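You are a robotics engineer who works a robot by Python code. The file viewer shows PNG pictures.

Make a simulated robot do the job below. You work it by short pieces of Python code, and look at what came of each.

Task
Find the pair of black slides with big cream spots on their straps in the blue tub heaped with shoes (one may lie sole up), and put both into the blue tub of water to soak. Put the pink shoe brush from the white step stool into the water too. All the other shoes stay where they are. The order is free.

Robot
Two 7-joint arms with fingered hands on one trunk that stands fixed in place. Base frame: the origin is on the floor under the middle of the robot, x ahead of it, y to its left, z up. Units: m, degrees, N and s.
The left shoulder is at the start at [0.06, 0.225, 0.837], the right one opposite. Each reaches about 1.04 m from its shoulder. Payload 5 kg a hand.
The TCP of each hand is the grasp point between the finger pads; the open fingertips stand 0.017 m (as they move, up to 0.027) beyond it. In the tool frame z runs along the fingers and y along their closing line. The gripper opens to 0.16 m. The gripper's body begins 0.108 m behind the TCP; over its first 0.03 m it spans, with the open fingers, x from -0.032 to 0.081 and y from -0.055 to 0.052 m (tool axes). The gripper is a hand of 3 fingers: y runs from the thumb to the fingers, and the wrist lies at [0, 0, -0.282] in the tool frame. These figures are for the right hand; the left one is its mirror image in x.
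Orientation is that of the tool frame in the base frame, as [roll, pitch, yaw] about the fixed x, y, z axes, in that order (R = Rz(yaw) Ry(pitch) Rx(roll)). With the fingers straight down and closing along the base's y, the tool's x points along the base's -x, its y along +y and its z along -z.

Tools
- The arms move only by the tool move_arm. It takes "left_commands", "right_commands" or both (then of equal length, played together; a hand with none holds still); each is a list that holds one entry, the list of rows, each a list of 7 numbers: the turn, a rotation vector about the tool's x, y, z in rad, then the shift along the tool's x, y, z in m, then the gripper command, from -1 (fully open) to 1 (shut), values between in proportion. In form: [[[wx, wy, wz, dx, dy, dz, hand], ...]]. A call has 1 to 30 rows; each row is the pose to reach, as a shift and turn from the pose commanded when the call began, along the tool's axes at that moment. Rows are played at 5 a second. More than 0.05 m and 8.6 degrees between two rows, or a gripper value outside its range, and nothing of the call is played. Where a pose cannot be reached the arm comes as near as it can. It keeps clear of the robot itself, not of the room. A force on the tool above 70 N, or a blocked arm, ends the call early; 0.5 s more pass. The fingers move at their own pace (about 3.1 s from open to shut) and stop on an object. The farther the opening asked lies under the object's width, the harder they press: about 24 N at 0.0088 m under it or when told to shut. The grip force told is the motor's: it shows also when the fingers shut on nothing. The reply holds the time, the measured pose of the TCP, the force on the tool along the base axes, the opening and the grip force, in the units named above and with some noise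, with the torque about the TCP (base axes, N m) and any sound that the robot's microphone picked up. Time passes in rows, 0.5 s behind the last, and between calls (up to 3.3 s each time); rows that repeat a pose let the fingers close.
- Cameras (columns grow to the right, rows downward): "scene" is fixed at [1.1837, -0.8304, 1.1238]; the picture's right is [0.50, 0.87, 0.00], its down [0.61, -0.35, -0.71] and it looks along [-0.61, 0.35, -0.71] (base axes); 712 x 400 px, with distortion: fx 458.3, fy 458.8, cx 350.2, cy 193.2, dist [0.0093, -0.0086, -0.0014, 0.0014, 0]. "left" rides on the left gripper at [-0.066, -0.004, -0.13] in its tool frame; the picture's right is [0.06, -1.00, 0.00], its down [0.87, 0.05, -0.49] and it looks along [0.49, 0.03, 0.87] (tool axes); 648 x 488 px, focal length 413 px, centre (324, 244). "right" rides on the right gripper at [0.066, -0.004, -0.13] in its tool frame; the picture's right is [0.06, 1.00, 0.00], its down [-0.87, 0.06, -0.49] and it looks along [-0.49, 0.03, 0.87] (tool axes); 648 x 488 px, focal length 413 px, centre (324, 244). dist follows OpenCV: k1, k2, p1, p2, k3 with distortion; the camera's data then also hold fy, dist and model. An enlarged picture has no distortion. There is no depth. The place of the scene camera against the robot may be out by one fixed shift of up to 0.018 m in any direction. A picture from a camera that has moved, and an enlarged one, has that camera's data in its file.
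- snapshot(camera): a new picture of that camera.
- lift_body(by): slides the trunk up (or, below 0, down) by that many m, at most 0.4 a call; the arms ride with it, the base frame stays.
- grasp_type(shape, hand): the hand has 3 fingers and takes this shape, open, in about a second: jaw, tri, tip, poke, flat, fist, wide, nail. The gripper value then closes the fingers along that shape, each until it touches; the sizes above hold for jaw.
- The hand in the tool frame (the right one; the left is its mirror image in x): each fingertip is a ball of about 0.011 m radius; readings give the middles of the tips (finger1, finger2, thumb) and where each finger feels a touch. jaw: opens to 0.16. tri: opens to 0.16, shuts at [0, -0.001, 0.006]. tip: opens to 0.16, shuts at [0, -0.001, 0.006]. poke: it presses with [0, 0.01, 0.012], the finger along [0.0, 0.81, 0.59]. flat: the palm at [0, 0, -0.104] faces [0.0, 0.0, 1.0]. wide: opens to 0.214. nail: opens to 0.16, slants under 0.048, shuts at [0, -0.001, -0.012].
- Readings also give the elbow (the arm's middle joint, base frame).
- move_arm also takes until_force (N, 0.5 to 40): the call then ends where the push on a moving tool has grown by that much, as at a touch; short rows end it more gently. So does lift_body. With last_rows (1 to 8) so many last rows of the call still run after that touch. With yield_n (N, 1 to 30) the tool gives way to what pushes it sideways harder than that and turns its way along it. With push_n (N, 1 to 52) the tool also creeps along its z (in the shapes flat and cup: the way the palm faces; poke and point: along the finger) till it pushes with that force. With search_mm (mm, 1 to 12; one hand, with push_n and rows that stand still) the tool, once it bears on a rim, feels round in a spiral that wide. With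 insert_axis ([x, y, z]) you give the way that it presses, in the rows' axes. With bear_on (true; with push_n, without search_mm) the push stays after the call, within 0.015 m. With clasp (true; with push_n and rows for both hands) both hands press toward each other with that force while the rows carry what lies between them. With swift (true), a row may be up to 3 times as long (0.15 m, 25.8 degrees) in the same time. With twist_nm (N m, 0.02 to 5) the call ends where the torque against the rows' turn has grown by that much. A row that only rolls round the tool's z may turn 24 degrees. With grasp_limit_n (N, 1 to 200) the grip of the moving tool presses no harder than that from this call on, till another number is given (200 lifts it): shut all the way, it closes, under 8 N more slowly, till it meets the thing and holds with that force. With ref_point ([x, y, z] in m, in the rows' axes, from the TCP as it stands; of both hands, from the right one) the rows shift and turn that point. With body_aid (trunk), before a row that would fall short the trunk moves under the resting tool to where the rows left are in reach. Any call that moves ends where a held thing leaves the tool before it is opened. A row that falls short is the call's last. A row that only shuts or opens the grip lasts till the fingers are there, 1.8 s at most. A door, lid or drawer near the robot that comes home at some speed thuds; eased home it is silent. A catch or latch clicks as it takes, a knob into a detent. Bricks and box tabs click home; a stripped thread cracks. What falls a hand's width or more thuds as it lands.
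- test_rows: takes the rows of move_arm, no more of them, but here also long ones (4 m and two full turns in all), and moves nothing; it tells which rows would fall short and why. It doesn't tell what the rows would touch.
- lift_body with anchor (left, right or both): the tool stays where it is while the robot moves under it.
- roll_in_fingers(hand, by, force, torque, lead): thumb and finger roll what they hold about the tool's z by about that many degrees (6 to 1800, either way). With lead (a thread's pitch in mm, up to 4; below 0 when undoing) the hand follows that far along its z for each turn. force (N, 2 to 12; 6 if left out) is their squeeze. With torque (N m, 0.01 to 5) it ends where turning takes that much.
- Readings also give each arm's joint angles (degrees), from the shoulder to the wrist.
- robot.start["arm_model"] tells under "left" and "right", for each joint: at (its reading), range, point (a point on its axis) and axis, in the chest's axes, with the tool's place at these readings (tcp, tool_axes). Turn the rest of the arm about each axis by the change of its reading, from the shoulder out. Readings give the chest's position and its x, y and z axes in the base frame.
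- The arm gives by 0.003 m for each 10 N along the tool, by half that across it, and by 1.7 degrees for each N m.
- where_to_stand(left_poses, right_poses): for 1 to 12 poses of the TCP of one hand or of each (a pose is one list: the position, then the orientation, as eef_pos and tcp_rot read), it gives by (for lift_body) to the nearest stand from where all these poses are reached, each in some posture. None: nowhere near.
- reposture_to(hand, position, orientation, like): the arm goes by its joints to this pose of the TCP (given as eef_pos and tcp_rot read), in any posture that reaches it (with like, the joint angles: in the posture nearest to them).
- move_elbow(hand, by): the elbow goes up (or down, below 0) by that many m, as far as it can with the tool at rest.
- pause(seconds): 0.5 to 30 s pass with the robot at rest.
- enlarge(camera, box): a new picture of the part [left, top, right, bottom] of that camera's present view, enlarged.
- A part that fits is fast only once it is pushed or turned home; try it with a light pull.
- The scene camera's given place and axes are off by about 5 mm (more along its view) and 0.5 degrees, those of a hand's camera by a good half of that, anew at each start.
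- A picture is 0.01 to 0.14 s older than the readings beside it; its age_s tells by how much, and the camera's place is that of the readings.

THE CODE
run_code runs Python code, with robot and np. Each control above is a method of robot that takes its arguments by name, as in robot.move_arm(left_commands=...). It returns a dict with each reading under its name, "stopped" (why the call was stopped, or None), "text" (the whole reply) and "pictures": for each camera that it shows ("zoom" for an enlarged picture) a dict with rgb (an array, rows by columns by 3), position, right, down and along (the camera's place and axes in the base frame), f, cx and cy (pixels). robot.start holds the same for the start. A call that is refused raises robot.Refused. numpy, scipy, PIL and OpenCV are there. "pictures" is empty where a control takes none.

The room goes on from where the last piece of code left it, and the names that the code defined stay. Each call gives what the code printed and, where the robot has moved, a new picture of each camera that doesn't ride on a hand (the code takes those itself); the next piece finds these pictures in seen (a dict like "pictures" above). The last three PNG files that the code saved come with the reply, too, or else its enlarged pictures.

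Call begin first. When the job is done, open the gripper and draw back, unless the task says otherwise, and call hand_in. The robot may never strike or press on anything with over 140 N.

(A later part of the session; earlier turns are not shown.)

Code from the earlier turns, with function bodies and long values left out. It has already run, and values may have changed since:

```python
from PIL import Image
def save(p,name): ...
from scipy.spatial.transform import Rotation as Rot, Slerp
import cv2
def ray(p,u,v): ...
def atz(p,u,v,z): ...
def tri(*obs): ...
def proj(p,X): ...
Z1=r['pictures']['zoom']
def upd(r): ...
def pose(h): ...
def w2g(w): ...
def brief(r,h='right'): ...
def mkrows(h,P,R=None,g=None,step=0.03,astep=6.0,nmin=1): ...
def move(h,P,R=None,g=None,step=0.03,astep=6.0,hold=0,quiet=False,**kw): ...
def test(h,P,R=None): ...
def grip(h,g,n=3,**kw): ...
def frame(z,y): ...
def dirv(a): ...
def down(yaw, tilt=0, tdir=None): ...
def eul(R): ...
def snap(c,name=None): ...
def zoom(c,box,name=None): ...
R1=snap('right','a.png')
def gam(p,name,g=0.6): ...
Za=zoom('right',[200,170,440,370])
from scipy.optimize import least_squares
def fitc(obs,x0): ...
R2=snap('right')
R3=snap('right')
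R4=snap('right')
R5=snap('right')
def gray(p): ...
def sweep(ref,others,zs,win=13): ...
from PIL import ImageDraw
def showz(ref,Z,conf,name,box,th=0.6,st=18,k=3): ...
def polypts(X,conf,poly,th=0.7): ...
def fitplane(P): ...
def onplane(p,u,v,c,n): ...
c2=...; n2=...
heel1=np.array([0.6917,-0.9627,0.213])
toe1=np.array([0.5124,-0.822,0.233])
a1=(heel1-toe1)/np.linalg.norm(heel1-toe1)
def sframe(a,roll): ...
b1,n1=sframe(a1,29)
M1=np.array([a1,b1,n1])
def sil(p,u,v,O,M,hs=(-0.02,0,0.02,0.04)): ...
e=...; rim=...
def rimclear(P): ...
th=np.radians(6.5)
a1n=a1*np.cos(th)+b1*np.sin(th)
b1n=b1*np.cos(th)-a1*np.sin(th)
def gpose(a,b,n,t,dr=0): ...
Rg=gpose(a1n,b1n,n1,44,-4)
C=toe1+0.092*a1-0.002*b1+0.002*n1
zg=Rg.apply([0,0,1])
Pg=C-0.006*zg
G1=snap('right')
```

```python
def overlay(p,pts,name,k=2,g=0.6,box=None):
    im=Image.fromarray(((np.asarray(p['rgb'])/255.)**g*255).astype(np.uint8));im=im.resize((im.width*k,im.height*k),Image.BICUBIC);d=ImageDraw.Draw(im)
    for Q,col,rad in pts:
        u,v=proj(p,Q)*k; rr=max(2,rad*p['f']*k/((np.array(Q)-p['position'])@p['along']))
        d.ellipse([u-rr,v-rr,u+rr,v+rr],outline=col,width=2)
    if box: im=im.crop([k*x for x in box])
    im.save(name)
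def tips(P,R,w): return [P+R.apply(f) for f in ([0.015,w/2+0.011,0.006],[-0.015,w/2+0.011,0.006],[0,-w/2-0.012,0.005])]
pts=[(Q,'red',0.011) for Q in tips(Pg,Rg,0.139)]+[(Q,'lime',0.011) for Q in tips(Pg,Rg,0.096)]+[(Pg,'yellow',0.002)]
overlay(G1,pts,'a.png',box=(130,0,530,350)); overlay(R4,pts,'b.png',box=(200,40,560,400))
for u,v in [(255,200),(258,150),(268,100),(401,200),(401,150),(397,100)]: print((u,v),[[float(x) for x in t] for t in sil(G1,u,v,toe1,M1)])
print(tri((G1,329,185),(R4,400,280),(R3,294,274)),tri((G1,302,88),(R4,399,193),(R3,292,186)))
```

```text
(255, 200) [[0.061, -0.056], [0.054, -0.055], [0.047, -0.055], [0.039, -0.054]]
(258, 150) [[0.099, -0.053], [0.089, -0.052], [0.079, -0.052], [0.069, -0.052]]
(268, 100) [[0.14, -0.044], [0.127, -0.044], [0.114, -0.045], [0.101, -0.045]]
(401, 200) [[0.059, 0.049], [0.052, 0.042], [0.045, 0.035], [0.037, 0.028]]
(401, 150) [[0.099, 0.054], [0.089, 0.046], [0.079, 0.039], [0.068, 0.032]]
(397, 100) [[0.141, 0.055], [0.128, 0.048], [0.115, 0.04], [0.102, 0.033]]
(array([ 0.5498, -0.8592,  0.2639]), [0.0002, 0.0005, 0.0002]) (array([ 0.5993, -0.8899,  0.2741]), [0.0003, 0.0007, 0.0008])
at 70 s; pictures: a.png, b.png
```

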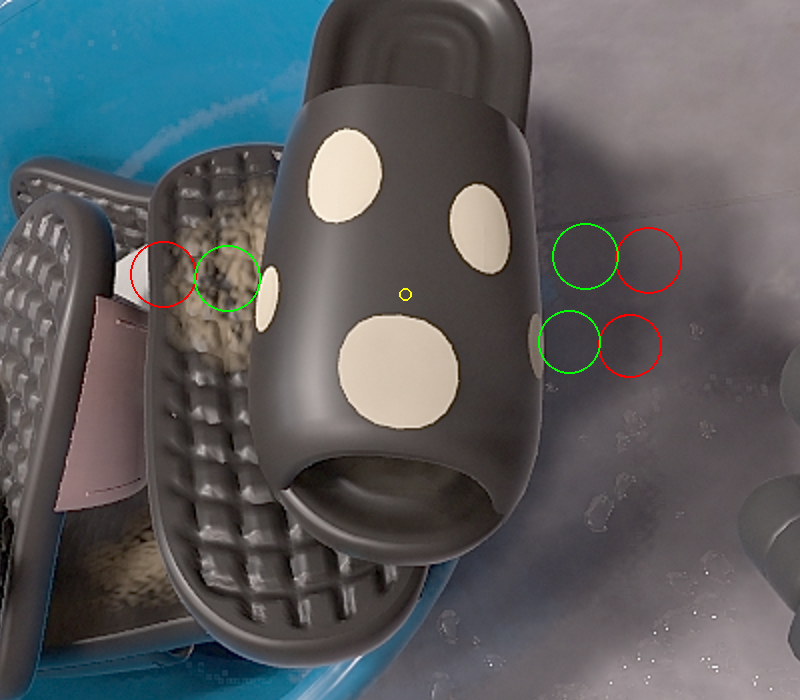

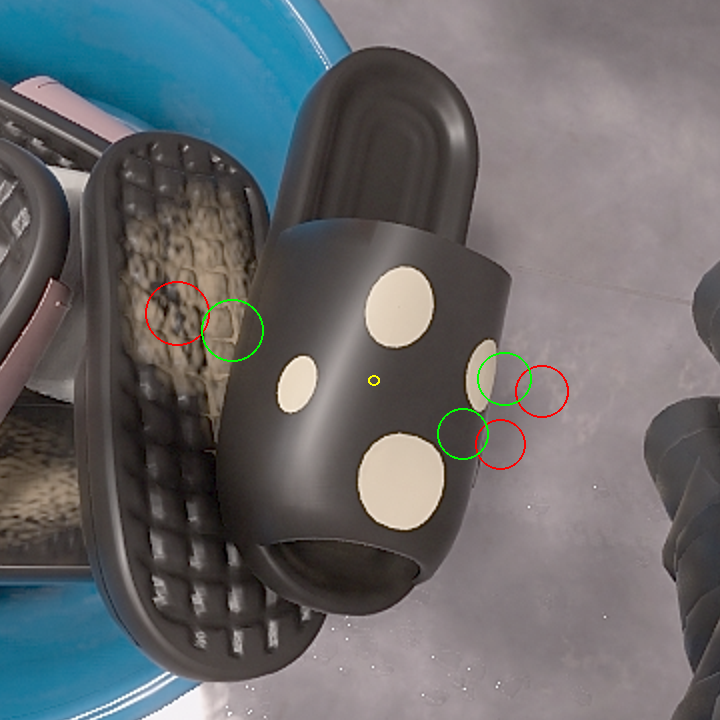

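```python
Rg=gpose(a1n,b1n,n1,44,-2); C=toe1+0.092*a1-0.005*b1-0.002*n1; zg=Rg.apply([0,0,1]); Pg=C-0.006*zg
r=move('right',Pg-0.06*zg,Rg,step=0.015,hold=1)
r=move('right',Pg,Rg,step=0.006,hold=2,until_force=3)
G2=snap('right');gam(G2,'a.png'); Zs=zoom('scene',[110,220,330,400]);gam(Zs,'b.png',0.7)
```

```text
t 72.1 stopped None | pos [0.5466, -0.8661, 0.2762] rot [-149.0, -31.1, -65.3] F [-0.4, 0.4, -0.2] T [0.05, 0.0, 0.02] w 0.1389 gf 0.1 q [37.7, 64.8, -56.4, 66.4, 88.8, 63.5, 5.1] elb [0.3372, -0.5162, 0.6757] chest [0.0005, -0.0004, 0.6208]
    ["right joints allow a turn about the tool's z of: [160.0, -170.0]"]
t 75.0 stopped None | pos [0.5821, -0.8707, 0.2295] rot [-149.1, -31.2, -65.3] F [0.6, -0.4, 0.1] T [0.02, -0.02, -0.02] w 0.1389 gf 0.0 q [40.9, 72.3, -54.9, 54.2, 90.4, 58.8, 12.4] elb [0.3318, -0.5199, 0.6202] chest [0.0005, -0.0004, 0.6208]
    ["right joints allow a turn about the tool's z of: [160.0, -180.0]"]
at 75 s; pictures: scene, a.png, b.png
```

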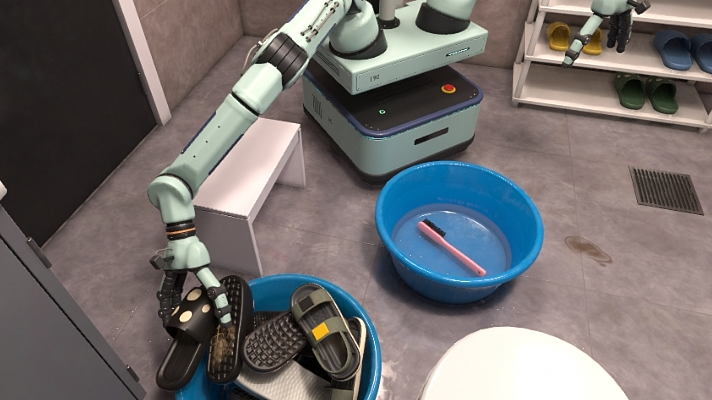

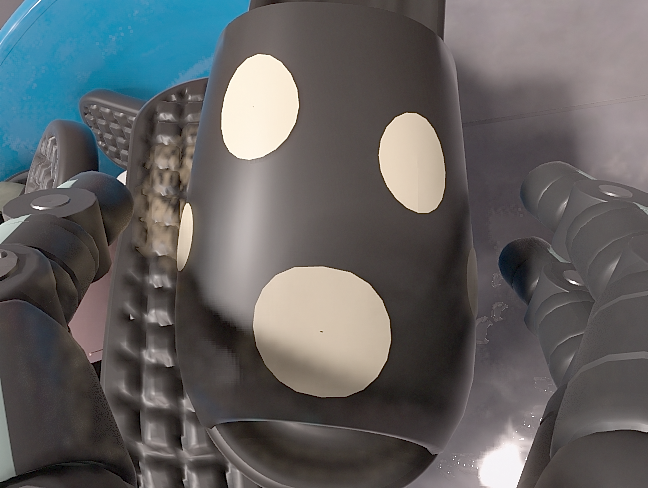

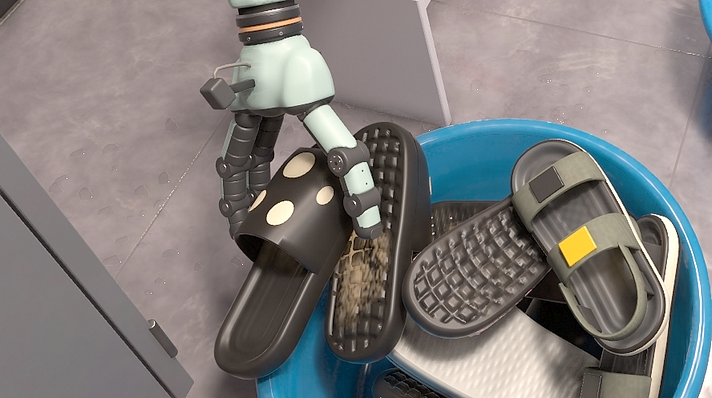

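```python
r=grip('right',1.0,n=6,grasp_limit_n=18)
print(r['right_fingertips'],r.get('right_mean force'))
G3=snap('right');gam(G3,'a.png'); Zs=zoom('scene',[110,220,330,400]);gam(Zs,'b.png',0.7)
```

```text
t 79.0 stopped None | pos [0.582, -0.872, 0.2296] rot [-149.0, -31.3, -65.3] F [0.4, -1.5, 0.8] T [-0.06, 0.0, -0.02] w 0.0853 gf 18.3 q [40.8, 72.2, -54.9, 54.4, 90.6, 58.7, 12.3] elb [0.3323, -0.5218, 0.6204] chest [0.0004, -0.0003, 0.6208]
    ["right joints allow a turn about the tool's z of: [160.0, -180.0]", 'right_touch: [[0.0097, 0.045, 0.0105], [-0.0154, 0.0472, 0.0069], [-0.0014, -0.0468, 0.006]]']
[[0.0159, 0.0509, 0.0055], [-0.0145, 0.0548, 0.0074], [0.0005, -0.0542, 0.0057]] [-0.1, -0.11, 0.28]
at 79 s; pictures: scene, a.png, b.png
```

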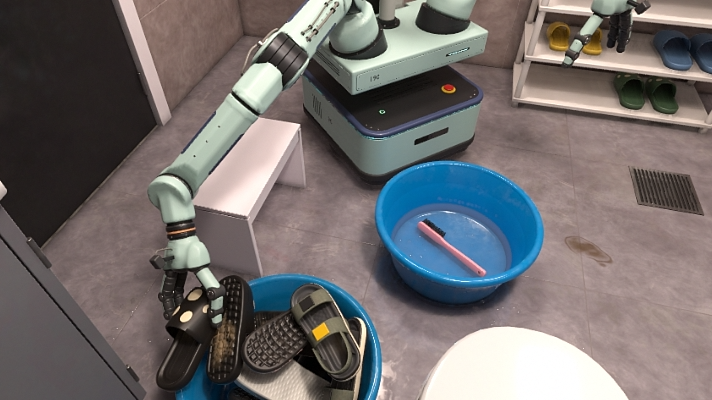

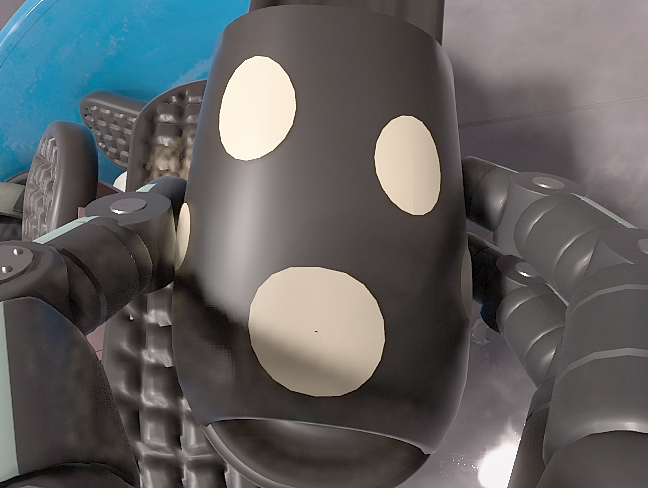

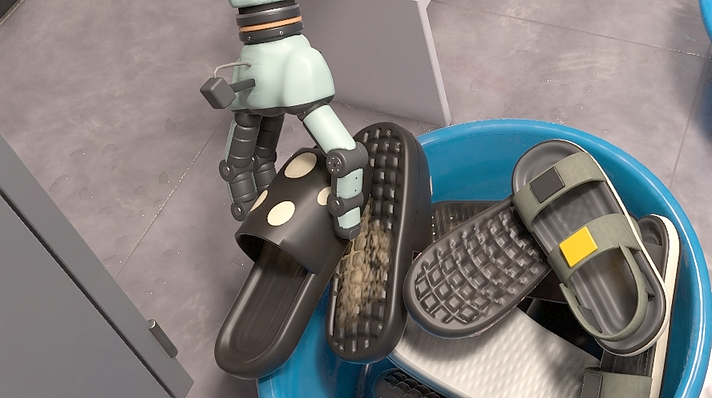

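```python
p,_=pose('right')
r=move('right',p+[-0.008,-0.004,0.035],Rg,step=0.005,hold=4); print(r.get('right_mean force'))
G4=snap('right');gam(G4,'a.png'); Zs=zoom('scene',[110,220,330,400]);gam(Zs,'b.png',0.7)
```

```text
t 81.5 stopped None | pos [0.5771, -0.8771, 0.2635] rot [-149.4, -30.7, -64.6] F [0.7, 0.3, -2.4] T [0.02, 0.02, 0.0] w 0.0843 gf 17.7 q [39.7, 69.9, -57.8, 55.8, 88.0, 62.1, 13.3] elb [0.3343, -0.5197, 0.6441] chest [0.0003, -0.0008, 0.625]
    ["right joints allow a turn about the tool's z of: [150.0, -180.0]", 'right_touch: [[0.0112, 0.0437, 0.0084], [-0.016, 0.0486, 0.0067], [-0.0025, -0.0463, 0.0059]]']
[-0.3, 0.14, -1.14]
at 82 s; pictures: scene, a.png, b.png
```

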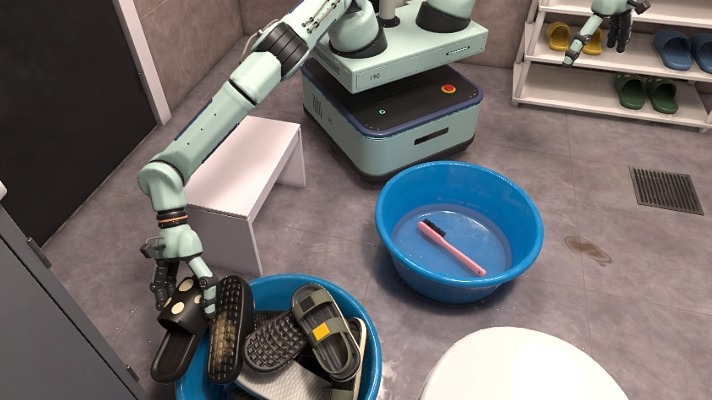

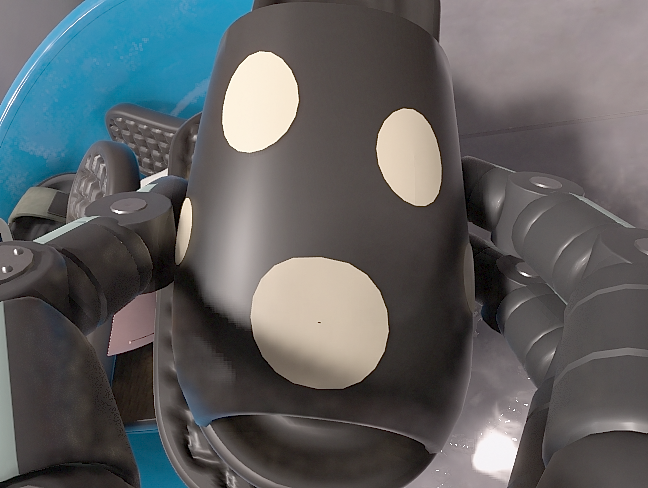

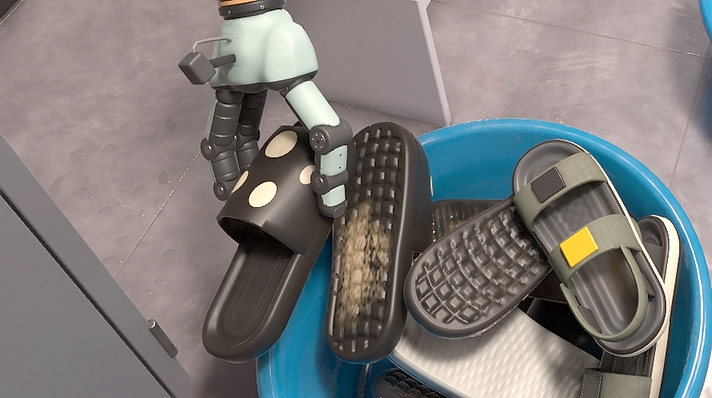

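```python
r=move('right',[0.56,-0.865,0.33],Rg,step=0.008,hold=1)
G5=snap('right');gam(G5,'a.png')
r=move('right',[0.54,-0.78,0.44],down(142,46,-38),step=0.012,astep=3,hold=3); print(r.get('right_mean force'))
G6=snap('right');gam(G6,'b.png'); Zs=zoom('scene',[90,130,400,400]);gam(Zs,'c.png',0.7)
```

```text
t 83.7 stopped None | pos [0.558, -0.8642, 0.3302] rot [-149.4, -30.9, -64.7] F [-0.7, -0.6, -1.5] T [0.03, 0.04, 0.02] w 0.0843 gf 17.8 q [34.3, 61.1, -59.9, 67.2, 83.9, 65.5, 9.7] elb [0.3385, -0.5003, 0.7096] chest [0.0001, -0.0011, 0.6201]
    ["right joints allow a turn about the tool's z of: [160.0, -180.0]", 'right_touch: [[0.0122, 0.0441, 0.0096], [-0.0165, 0.0484, 0.0064], [-0.0017, -0.0464, 0.0065]]']
t 86.8 stopped None | pos [0.5375, -0.7818, 0.4397] rot [-179.5, -45.9, -38.3] F [0.1, 0.5, -1.0] T [-0.01, 0.01, 0.05] w 0.0842 gf 18.0 q [4.9, 47.1, -72.0, 101.9, 104.3, 45.5, -26.8] elb [0.3541, -0.373, 0.8473] chest [-0.0008, -0.0001, 0.6223]
    ["right joints allow a turn about the tool's z of: [270.0, -150.0]", 'right_touch: [[0.0122, 0.0428, 0.0094], [-0.0161, 0.0475, 0.0068], [-0.002, -0.0466, 0.006]]']
[0.25, 0.06, -1.43]
at 87 s; pictures: scene, a.png, b.png, c.png
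```

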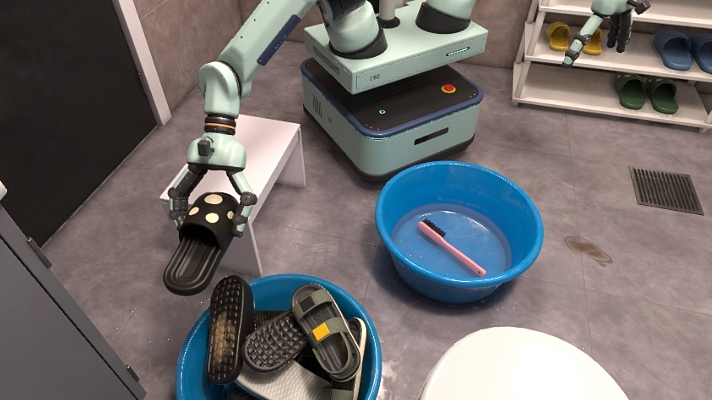

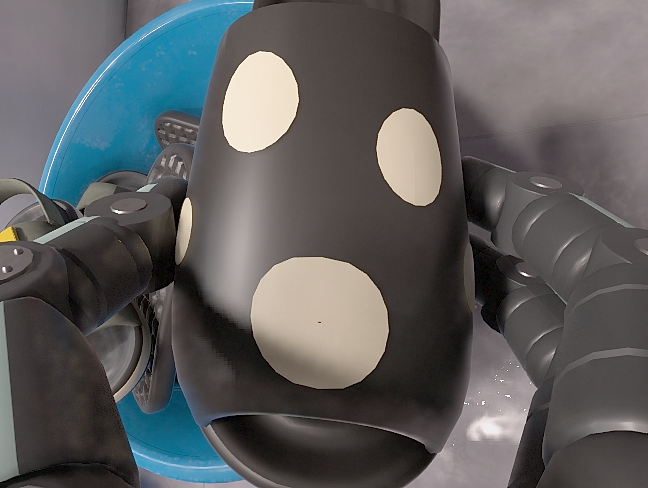

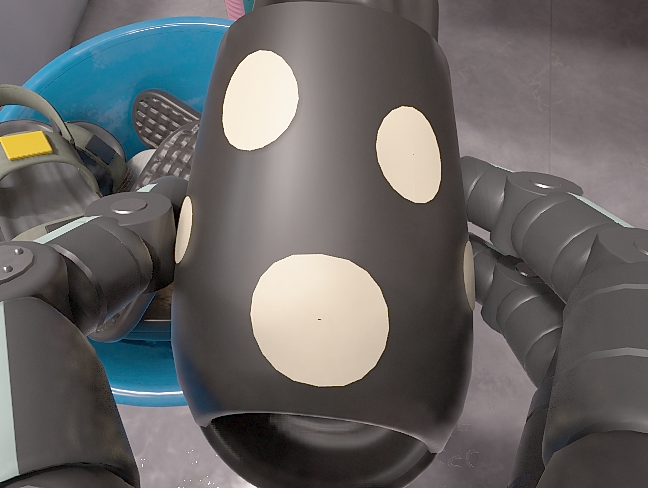

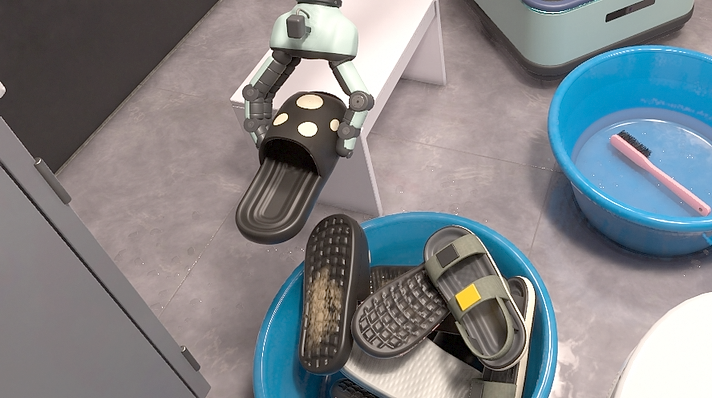

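```python
test('right',[0.60,-0.45,0.44],down(165,42,-15))
r=move('right',[0.60,-0.45,0.44],down(165,42,-15),step=0.02,astep=3)
Rp=Rot.from_rotvec(dirv(3)*np.radians(5))*down(183,37,3)
print(Rp.as_matrix())
test('right',[0.585,-0.09,0.33],Rp)
r=move('right',[0.585,-0.09,0.33],Rp,step=0.02,astep=3,hold=2)
W1=snap('right');gam(W1,'a.png'); Zs=zoom('scene',[350,90,600,310],'b.png')
test('right',[0.585,-0.088,0.072],Rp)
```

```text
every row is in reach
right fingertips at the last pose, as now bent (base frame): [[0.605, -0.5, 0.445], [0.582, -0.501, 0.424], [0.621, -0.396, 0.435]]
t 90.7 stopped None | pos [0.6034, -0.4494, 0.4381] rot [179.7, -42.2, -14.7] F [0.0, 0.3, -1.0] T [-0.03, 0.02, -0.01] w 0.0843 gf 18.3 q [-33.6, 47.1, -75.6, 128.2, 116.3, 42.8, -43.8] elb [0.332, -0.1904, 0.9184] chest [-0.0008, 0.0, 0.6223]
    ["right joints allow a turn about the tool's z of: [270.0, -140.0]", 'right_touch: [[0.0128, 0.0432, 0.0087], [-0.016, 0.0487, 0.0073], [-0.0023, -0.0467, 0.0058]]']
[[ 0.8003  0.0521  0.5973]
 [-0.0106 -0.9948  0.101 ]
 [ 0.5995 -0.0872 -0.7956]]
every row is in reach
right fingertips at the last pose, as now bent (base frame): [[0.604, -0.138, 0.33], [0.581, -0.144, 0.311], [0.586, -0.034, 0.331]]
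t 94.9 stopped None | pos [0.5861, -0.0899, 0.3297] rot [-173.7, -36.7, -0.9] F [-0.5, 0.3, -1.4] T [0.01, 0.03, -0.02] w 0.0842 gf 17.9 q [-59.1, 68.0, -55.0, 132.1, 139.4, 42.5, -38.3] elb [0.2836, 0.0226, 0.8484] chest [-0.0001, 0.0006, 0.6214]
    ["right joints allow a turn about the tool's z of: [240.0, -170.0]", 'right_touch: [[0.0136, 0.0421, 0.0085], [-0.0164, 0.0473, 0.0076], [-0.0017, -0.0455, 0.0063]]']
every row is in reach
right fingertips at the last pose, as now bent (base frame): [[0.603, -0.136, 0.073], [0.58, -0.143, 0.053], [0.585, -0.033, 0.073]]
at 95 s; pictures: scene, a.png, b.png
```

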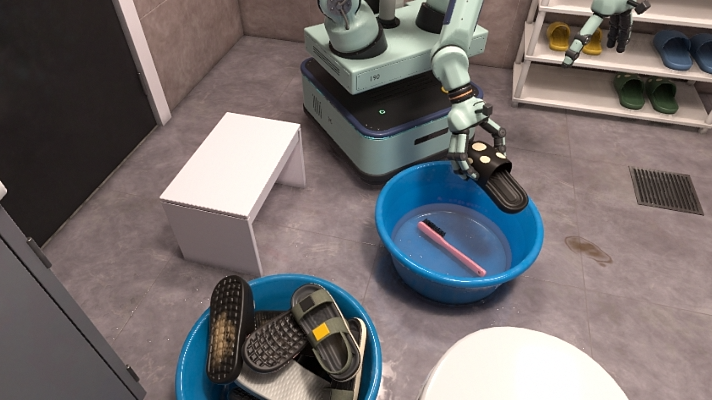

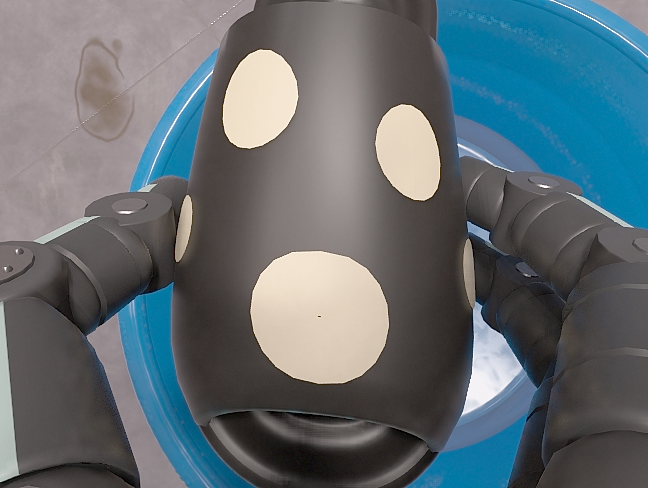

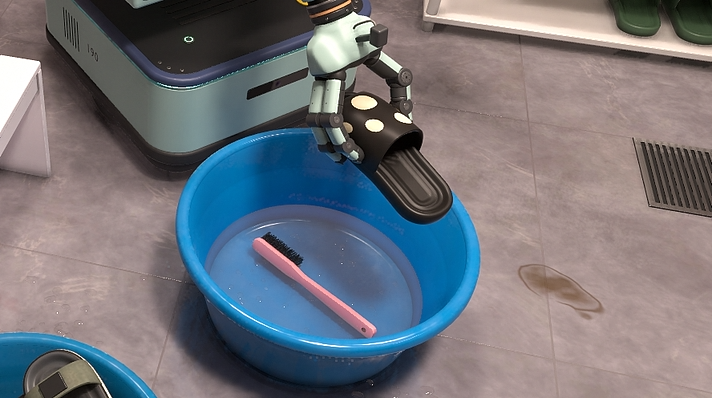

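```python
r=move('right',[0.583,-0.088,0.19],Rp,step=0.015,hold=1)
r=move('right',[0.583,-0.086,0.075],Rp,step=0.005,hold=2,until_force=3)
W2=snap('right');gam(W2,'a.png'); Zs=zoom('scene',[350,120,570,310],'b.png')
```

```text
t 97.5 stopped None | pos [0.5823, -0.0888, 0.1916] rot [-173.7, -36.7, -0.9] F [0.7, 0.2, -1.3] T [0.03, 0.04, 0.02] w 0.0842 gf 18.1 q [-53.5, 89.8, -48.8, 124.2, 149.2, 55.6, -41.6] elb [0.324, 0.069, 0.7036] chest [-0.0001, 0.0007, 0.6214]
    ["right joints allow a turn about the tool's z of: [240.0, -160.0]", 'right_touch: [[0.013, 0.0422, 0.0079], [-0.0163, 0.0476, 0.0066], [-0.002, -0.045, 0.007]]']
t 102.8 stopped None | pos [0.5841, -0.0859, 0.0745] rot [-174.0, -37.3, -0.8] F [1.0, -0.4, -0.4] T [0.0, -0.1, -0.01] w 0.0837 gf 17.9 q [-49.0, 105.2, -45.2, 111.1, 159.0, 56.6, -42.7] elb [0.3289, 0.0719, 0.5898] chest [-0.0002, 0.0001, 0.6208]
    ["right joints allow a turn about the tool's z of: [230.0, -150.0]", 'right_touch: [[0.0131, 0.0417, 0.009], [-0.0164, 0.0473, 0.0063], [-0.0023, -0.0464, 0.0065]]']
at 103 s; pictures: scene, a.png, b.png
```

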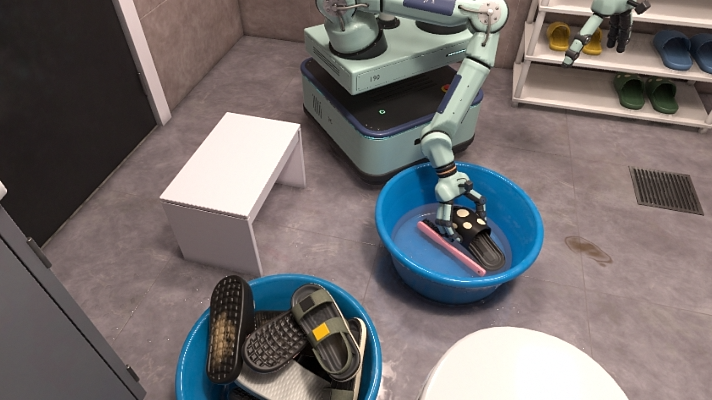

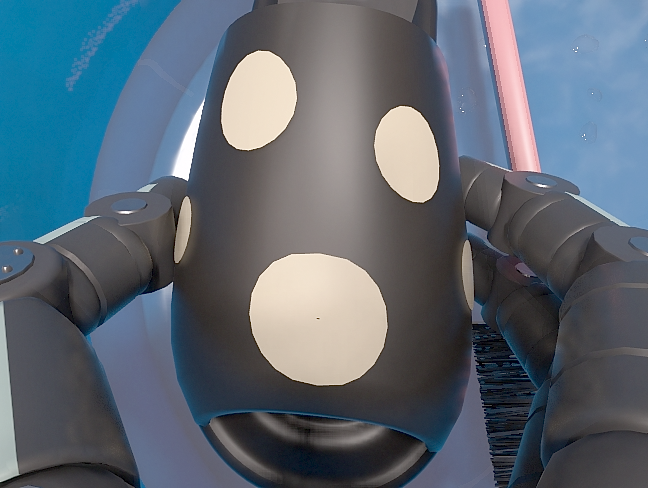

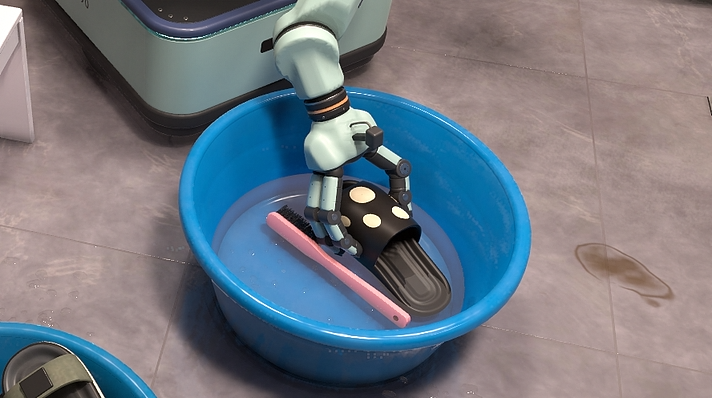

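```python
r=grip('right',w2g(0.118),n=5)
W3=snap('right');gam(W3,'a.png')
p,_=pose('right')
r=move('right',p+[-0.02,-0.005,0.07],Rp,step=0.008)
r=move('right',[0.58,-0.15,0.30],down(183,30,3),step=0.02,hold=2)
W4=snap('right');gam(W4,'b.png'); Zs=zoom('scene',[350,120,570,310],'c.png')
```

```text
t 104.9 stopped None | pos [0.5839, -0.0858, 0.0743] rot [-174.0, -37.2, -0.8] F [-0.2, -0.9, -0.7] T [-0.04, 0.01, 0.02] w 0.1165 gf 0.1 q [-48.9, 105.1, -45.2, 111.1, 158.7, 56.4, -42.6] elb [0.3322, 0.076, 0.5876] chest [-0.0002, 0.0001, 0.6208]
    ["right joints allow a turn about the tool's z of: [230.0, -150.0]"]
t 107.4 stopped None | pos [0.5639, -0.0916, 0.1443] rot [-173.7, -36.8, -0.4] F [0.6, -0.5, 0.3] T [-0.02, -0.06, -0.02] w 0.1165 gf 0.0 q [-52.2, 96.6, -46.3, 122.5, 153.0, 60.4, -44.3] elb [0.3254, 0.0768, 0.6534] chest [0.0005, -0.0009, 0.6213]
    ["right joints allow a turn about the tool's z of: [250.0, -160.0]"]
t 109.6 stopped None | pos [0.5822, -0.1482, 0.3002] rot [180.0, -29.8, 3.0] F [0.3, -0.7, 0.1] T [0.01, 0.02, 0.02] w 0.1165 gf 0.0 q [-52.5, 67.7, -56.0, 129.4, 129.7, 36.8, -35.0] elb [0.318, -0.0097, 0.8424] chest [-0.0, 0.0004, 0.6203]
    ["right joints allow a turn about the tool's z of: [240.0, -160.0]"]
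at 110 s; pictures: scene, a.png, b.png, c.png
```

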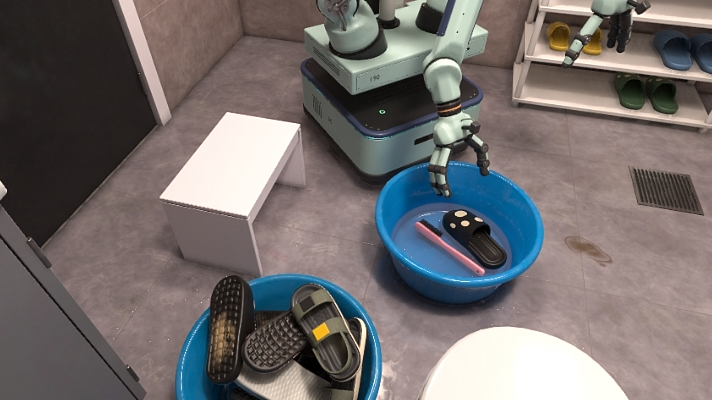

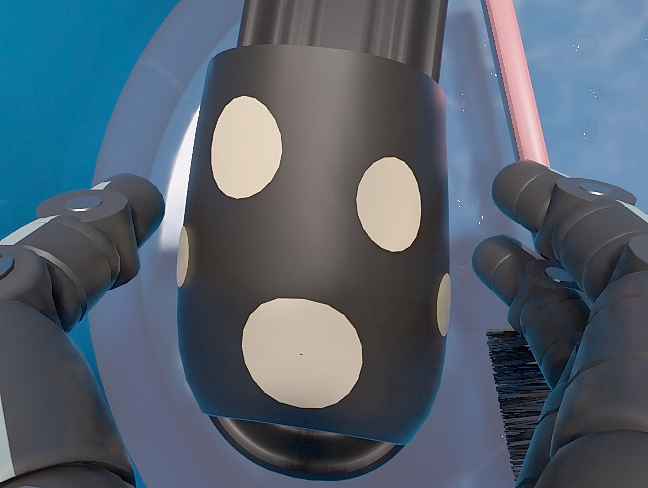

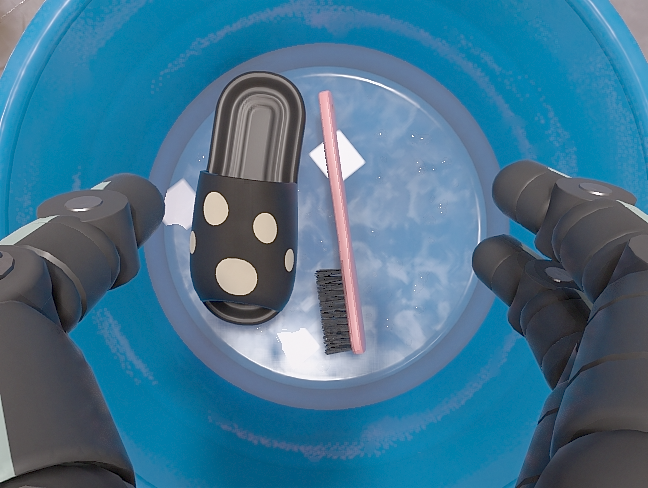

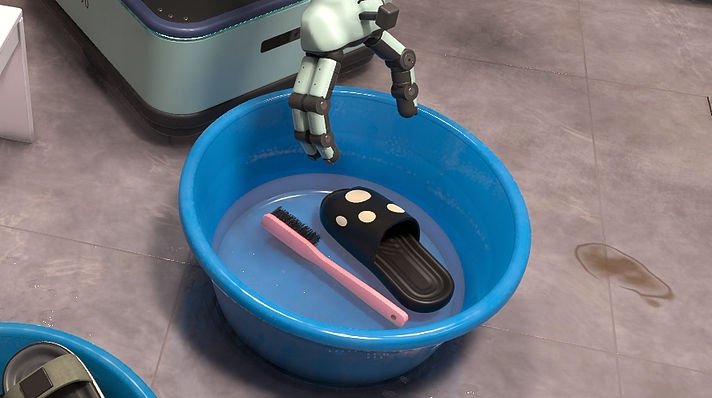

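```python
r=move('right',[0.58,-0.28,0.44],down(175,30,-5),g=w2g(0.14))
r=move('right',[0.60,-0.62,0.44],down(155,32,-25))
Rv=down(150,32,-30); yv=Rv.apply([0,1,0])
r=move('right',np.array([0.625,-0.80,0.39])-0.07*yv,Rv,hold=3)
H1=snap('right'); gam(H1,'a.png')
r=move('right',np.array([0.625,-0.80,0.39])-0.0*yv,Rv,hold=3)
H2=snap('right'); gam(H2,'b.png')
r=move('right',np.array([0.625,-0.80,0.39])+0.08*yv,Rv,hold=3)
H3=snap('right'); gam(H3,'c.png')
```

```text
t 111.5 stopped None | pos [0.5768, -0.278, 0.4394] rot [-179.9, -30.4, -5.2] F [-0.2, 0.5, 0.4] T [0.03, 0.0, 0.01] w 0.1392 gf 0.1 q [-47.3, 34.8, -61.4, 131.7, 107.8, 12.9, -21.9] elb [0.2487, -0.189, 0.9765] chest [0.0008, 0.0003, 0.622]
    ["right joints allow a turn about the tool's z of: [250.0, -160.0]"]
t 114.3 stopped None | pos [0.5992, -0.6228, 0.4388] rot [-179.9, -31.5, -25.2] F [0.4, -0.3, -0.2] T [0.0, -0.02, 0.04] w 0.1393 gf 0.0 q [-7.9, 38.2, -62.9, 103.5, 66.6, 30.3, 5.7] elb [0.3243, -0.3299, 0.9124] chest [0.0007, 0.0003, 0.6218]
    ["right joints allow a turn about the tool's z of: [180.0, -290.0]"]
t 116.1 stopped None | pos [0.6606, -0.7392, 0.3905] rot [180.0, -31.9, -30.0] F [0.6, -1.2, 0.1] T [0.03, 0.01, -0.01] w 0.1393 gf 0.0 q [9.3, 55.0, -61.8, 75.9, 63.0, 41.9, 17.6] elb [0.3891, -0.3827, 0.7937] chest [-0.0007, -0.0011, 0.6214]
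    ["right joints allow a turn about the tool's z of: [160.0, -280.0]"]
t 117.3 stopped None | pos [0.6278, -0.7996, 0.3897] rot [180.0, -31.9, -30.0] F [0.8, -0.5, -0.3] T [0.01, 0.04, 0.0] w 0.1393 gf 0.0 q [18.0, 54.8, -60.0, 69.7, 60.6, 46.5, 14.6] elb [0.3765, -0.43, 0.7785] chest [-0.0006, -0.0012, 0.6214]
    ["right joints allow a turn about the tool's z of: [160.0, -260.0]"]
t 118.6 stopped None | pos [0.5829, -0.8696, 0.3925] rot [179.8, -32.4, -30.0] F [0.8, 0.4, 0.1] T [-0.01, 0.0, 0.01] w 0.1393 gf 0.0 q [28.3, 55.8, -58.9, 60.9, 58.8, 53.1, 11.1] elb [0.3479, -0.4785, 0.7543] chest [-0.0001, -0.0006, 0.6232]
    ["right joints allow a turn about the tool's z of: [170.0, -240.0]"]
at 119 s; pictures: scene, a.png, b.png, c.png
```

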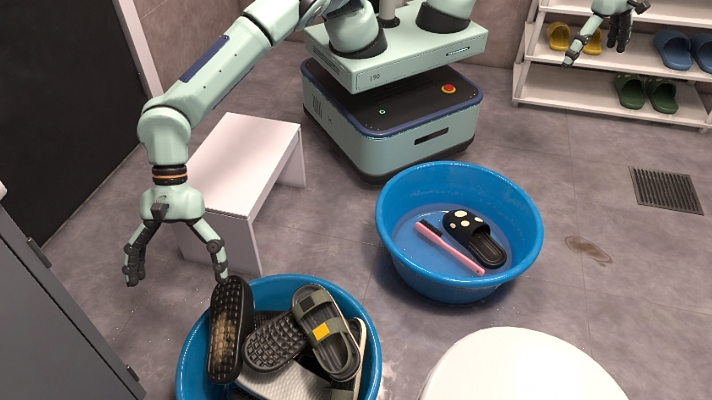

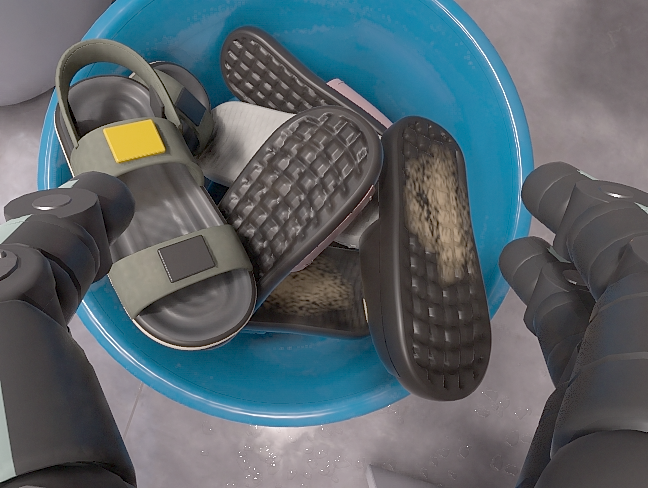

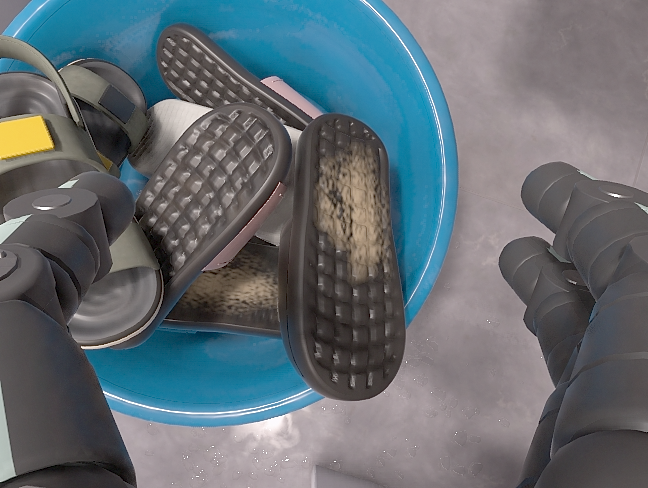

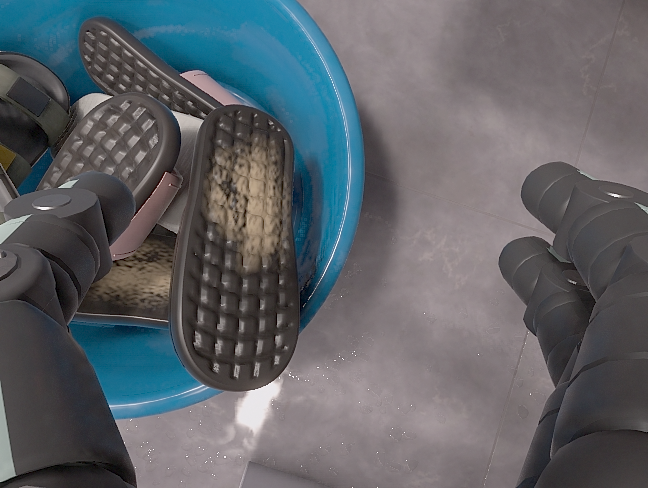

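```python
Z,conf,X=sweep(H2,[H1,H3],np.arange(0.06,0.30,0.002),win=11)
showz(H2,Z,conf,'a.png',(150,60,470,420),st=13)
c2,n2,k=fitplane(polypts(X,conf,[(325,130),(365,130),(380,170),(385,260),(392,340),(370,380),(335,375),(315,340),(315,240)]));print(c2,n2,k)
heel2=onplane(H3,240,105,c2,n2);toe2=onplane(H3,235,391,c2,n2)
a2=(heel2-toe2)/np.linalg.norm(heel2-toe2);b2=np.cross(a2,n2);M2=np.array([a2,b2,n2]);print(toe2,heel2,M2)
for nm,p,pts in [('H3',H3,[(176,350),(170,310),(174,265),(185,215),(193,170),(201,130),(291,355),(300,310),(297,265),(292,215),(295,170),(287,130)]),('H2',H2,[(292,360),(280,310),(279,250),(293,215),(297,160),(403,350),(405,310),(396,250),(390,200),(388,160)]),('H1',H1,[(386,365),(368,320),(360,245),(378,200),(381,150),(491,350),(486,290),(472,220),(464,160)])]:
    for u,v in pts: print(nm,(u,v),[[float(x) for x in t] for t in sil(p,u,v,toe2,M2,hs=(0,-0.012,-0.025,-0.05))])
```

```text
[ 0.6162 -0.8224  0.2172] [-0.0129 -0.495   0.8688] 0.9363467627470248
[ 0.5208 -0.7739  0.2434] [ 0.7217 -0.8679  0.1928] [[ 0.8832 -0.413  -0.2223]
 [-0.4688 -0.7644 -0.4425]
 [-0.0129 -0.495   0.8688]]
H3 (176, 350) [[0.029, -0.041], [0.029, -0.039], [0.029, -0.036], [0.03, -0.032]]
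H3 (170, 310) [[0.055, -0.046], [0.056, -0.044], [0.058, -0.042], [0.061, -0.038]]
H3 (174, 265) [[0.086, -0.045], [0.089, -0.043], [0.092, -0.041], [0.098, -0.037]]
H3 (185, 215) [[0.124, -0.04], [0.128, -0.038], [0.133, -0.035], [0.142, -0.031]]
H3 (193, 170) [[0.161, -0.036], [0.166, -0.033], [0.173, -0.031], [0.185, -0.026]]
H3 (201, 130) [[0.196, -0.031], [0.203, -0.029], [0.211, -0.026], [0.226, -0.021]]
H3 (291, 355) [[0.023, 0.043], [0.023, 0.048], [0.023, 0.054], [0.024, 0.065]]
H3 (300, 310) [[0.057, 0.051], [0.058, 0.057], [0.06, 0.063], [0.063, 0.075]]
H3 (297, 265) [[0.093, 0.05], [0.096, 0.055], [0.099, 0.061], [0.106, 0.073]]
H3 (292, 215) [[0.136, 0.046], [0.14, 0.052], [0.146, 0.058], [0.155, 0.069]]
H3 (295, 170) [[0.177, 0.05], [0.184, 0.055], [0.191, 0.062], [0.204, 0.073]]
H3 (287, 130) [[0.215, 0.043], [0.223, 0.048], [0.231, 0.054], [0.248, 0.065]]
H2 (292, 360) [[0.028, -0.047], [0.028, -0.041], [0.028, -0.035], [0.028, -0.024]]
H2 (280, 310) [[0.061, -0.055], [0.062, -0.05], [0.064, -0.044], [0.067, -0.034]]
H2 (279, 250) [[0.103, -0.055], [0.106, -0.05], [0.11, -0.045], [0.117, -0.034]]
H2 (293, 215) [[0.13, -0.044], [0.135, -0.038], [0.14, -0.032], [0.15, -0.021]]
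H2 (297, 160) [[0.175, -0.039], [0.182, -0.034], [0.189, -0.027], [0.203, -0.015]]
H2 (403, 350) [[0.032, 0.047], [0.032, 0.057], [0.032, 0.068], [0.032, 0.088]]
H2 (405, 310) [[0.062, 0.053], [0.064, 0.063], [0.066, 0.074], [0.069, 0.094]]
H2 (396, 250) [[0.112, 0.049], [0.116, 0.059], [0.12, 0.07], [0.128, 0.09]]
H2 (390, 200) [[0.156, 0.047], [0.162, 0.057], [0.168, 0.068], [0.18, 0.088]]
H2 (388, 160) [[0.194, 0.049], [0.201, 0.059], [0.209, 0.07], [0.225, 0.09]]
H1 (386, 365) [[0.027, -0.055], [0.026, -0.046], [0.026, -0.037], [0.025, -0.018]]
H1 (368, 320) [[0.056, -0.067], [0.057, -0.059], [0.058, -0.05], [0.061, -0.033]]
H1 (360, 245) [[0.107, -0.07], [0.111, -0.061], [0.116, -0.053], [0.124, -0.036]]
H1 (378, 200) [[0.144, -0.051], [0.15, -0.042], [0.156, -0.032], [0.168, -0.013]]
H1 (381, 150) [[0.186, -0.044], [0.194, -0.035], [0.203, -0.025], [0.219, -0.005]]
H1 (491, 350) [[0.033, 0.047], [0.034, 0.061], [0.034, 0.077], [0.034, 0.106]]
H1 (486, 290) [[0.081, 0.051], [0.083, 0.066], [0.086, 0.081], [0.091, 0.111]]
H1 (472, 220) [[0.141, 0.046], [0.146, 0.061], [0.152, 0.076], [0.164, 0.105]]
H1 (464, 160) [[0.197, 0.047], [0.205, 0.061], [0.214, 0.077], [0.232, 0.106]]
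at 119 s; pictures: a.png
```

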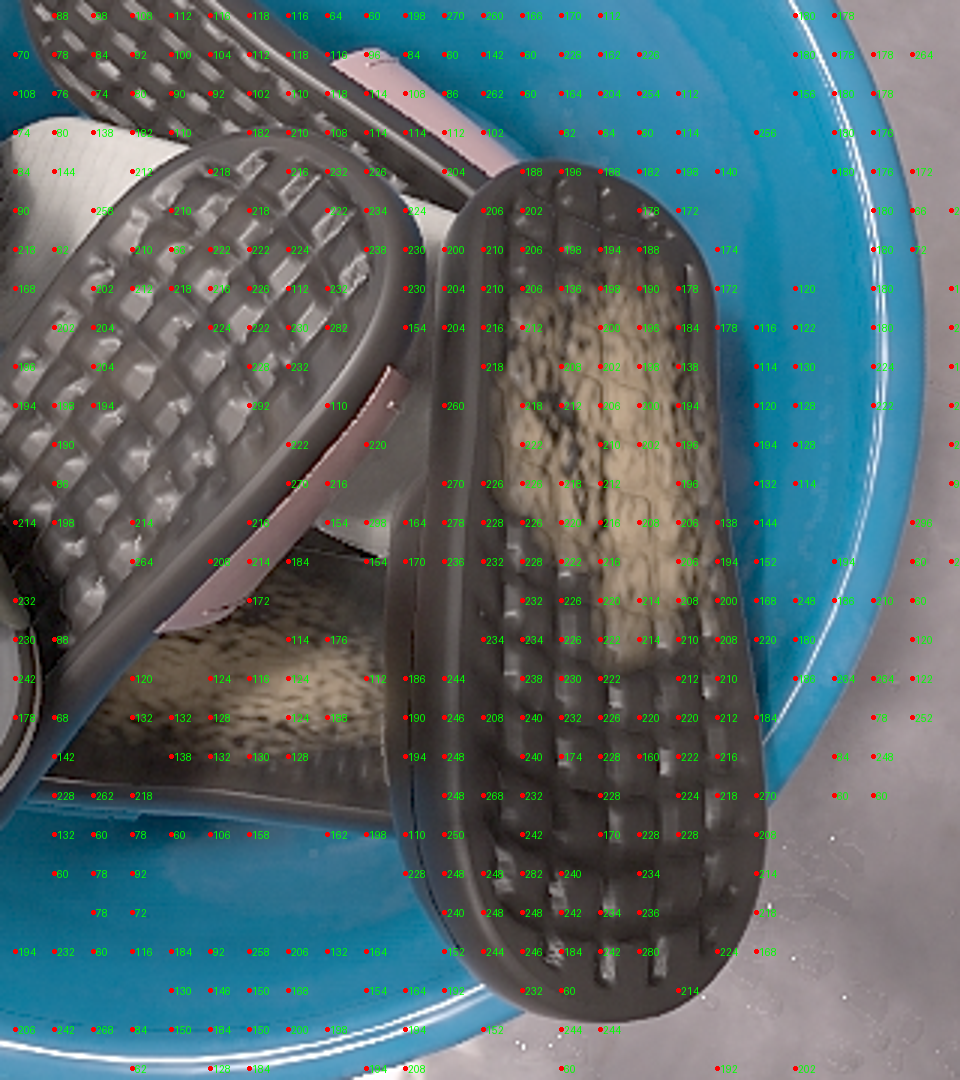

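```python
def rimpts(p,angs,r0=0.216):
    a=np.asarray(p['rgb']).astype(np.float32); bl=(a[...,2]-a[...,0])/(a.sum(2)+1); out=[]
    for an in angs:
        rs=np.arange(r0-0.012,r0+0.025,0.0004)
        uv=np.array([proj(p,np.r_[rim[:2],rim[2]]+r_*dirv(an)) for r_ in rs])
        if uv.min()<2 or uv[:,0].max()>a.shape[1]-3 or uv[:,1].max()>a.shape[0]-3: continue
        s=cv2.remap(bl,uv[None,:,0].astype(np.float32),uv[None,:,1].astype(np.float32),cv2.INTER_LINEAR)[0]
        if s[-5:].max()>0.05 or s.max()<0.2: continue
        i=np.where(s>0.14)[0][-1]; out.append(tuple(uv[i]))
    return out
angs=list(range(-135,-20,6))+list(range(130,186,6))
obs=[(p,rimpts(p,angs)) for p in (H1,H2,H3,G1)]+[(R1,rimpts(R1,list(range(100,180,6))+list(range(-100,-20,6))))]
print([len(o[1]) for o in obs])
def f(x): return np.array([np.linalg.norm(atz(p,u,v,x[2])[:2]-x[:2])-x[3] for p,pts in obs for u,v in pts])
s=least_squares(f,rim,loss='soft_l1',f_scale=0.001);print(s.x,np.percentile(np.abs(s.fun),[50,90,100]))
rim=s.x
# neighbour points in slide 2's frame
for nm,a,b,c in [('strap heel corner',(377,187),(285,185),(182,179)),('strap other corner',(296,270),(207,271),(115,260)),('nb toe edge',(382,155),(292,150),(180,140))]:
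    P,e=tri((H1,*a),(H2,*b),(H3,*c));print(nm,P,e,M2@(P-toe2))
for an in range(-165,-105,5):
    P=np.r_[rim[:2],rim[2]]+(rim[3]-0.008)*dirv(an); print(an,M2@(P-toe2))
for nm,p,box in [('a.png',H2,(230,90,480,410)),('b.png',H3,(130,80,380,400))]:
    Image.fromarray(((np.asarray(p['rgb'])/255.)**0.55*255).astype(np.uint8)).crop(box).resize((750,960),Image.BICUBIC).save(nm)
```

```text
[18, 17, 14, 10, 25]
[ 0.7319 -0.7473  0.1734  0.2203] [0.0007 0.0019 0.0184]
strap heel corner [ 0.6815 -0.801   0.2145] [0.0017, 0.0016, 0.0018] [ 0.1596 -0.0418 -0.0138]
strap other corner [ 0.6528 -0.7131  0.183 ] [0.0019, 0.0042, 0.0024] [ 0.1049 -0.0817 -0.0843]
nb toe edge [ 0.7016 -0.8151  0.2277] [0.0009, 0.001, 0.0009] [ 0.1802 -0.0464  0.0045]
-165 [ 0.0327  0.0498 -0.0468]
-160 [ 0.0449  0.0607 -0.0381]
-155 [ 0.0582  0.0705 -0.0298]
-150 [ 0.0725  0.079  -0.0217]
-145 [ 0.0878  0.0863 -0.0141]
-140 [ 0.1038  0.0922 -0.007 ]
-135 [ 0.1205  0.0968 -0.0004]
-130 [0.1377 0.1    0.0056]
-125 [0.1553 0.1017 0.011 ]
-120 [0.1732 0.102  0.0157]
-115 [0.1913 0.1008 0.0197]
-110 [0.2093 0.0982 0.023 ]
at 119 s; pictures: a.png, b.png
```

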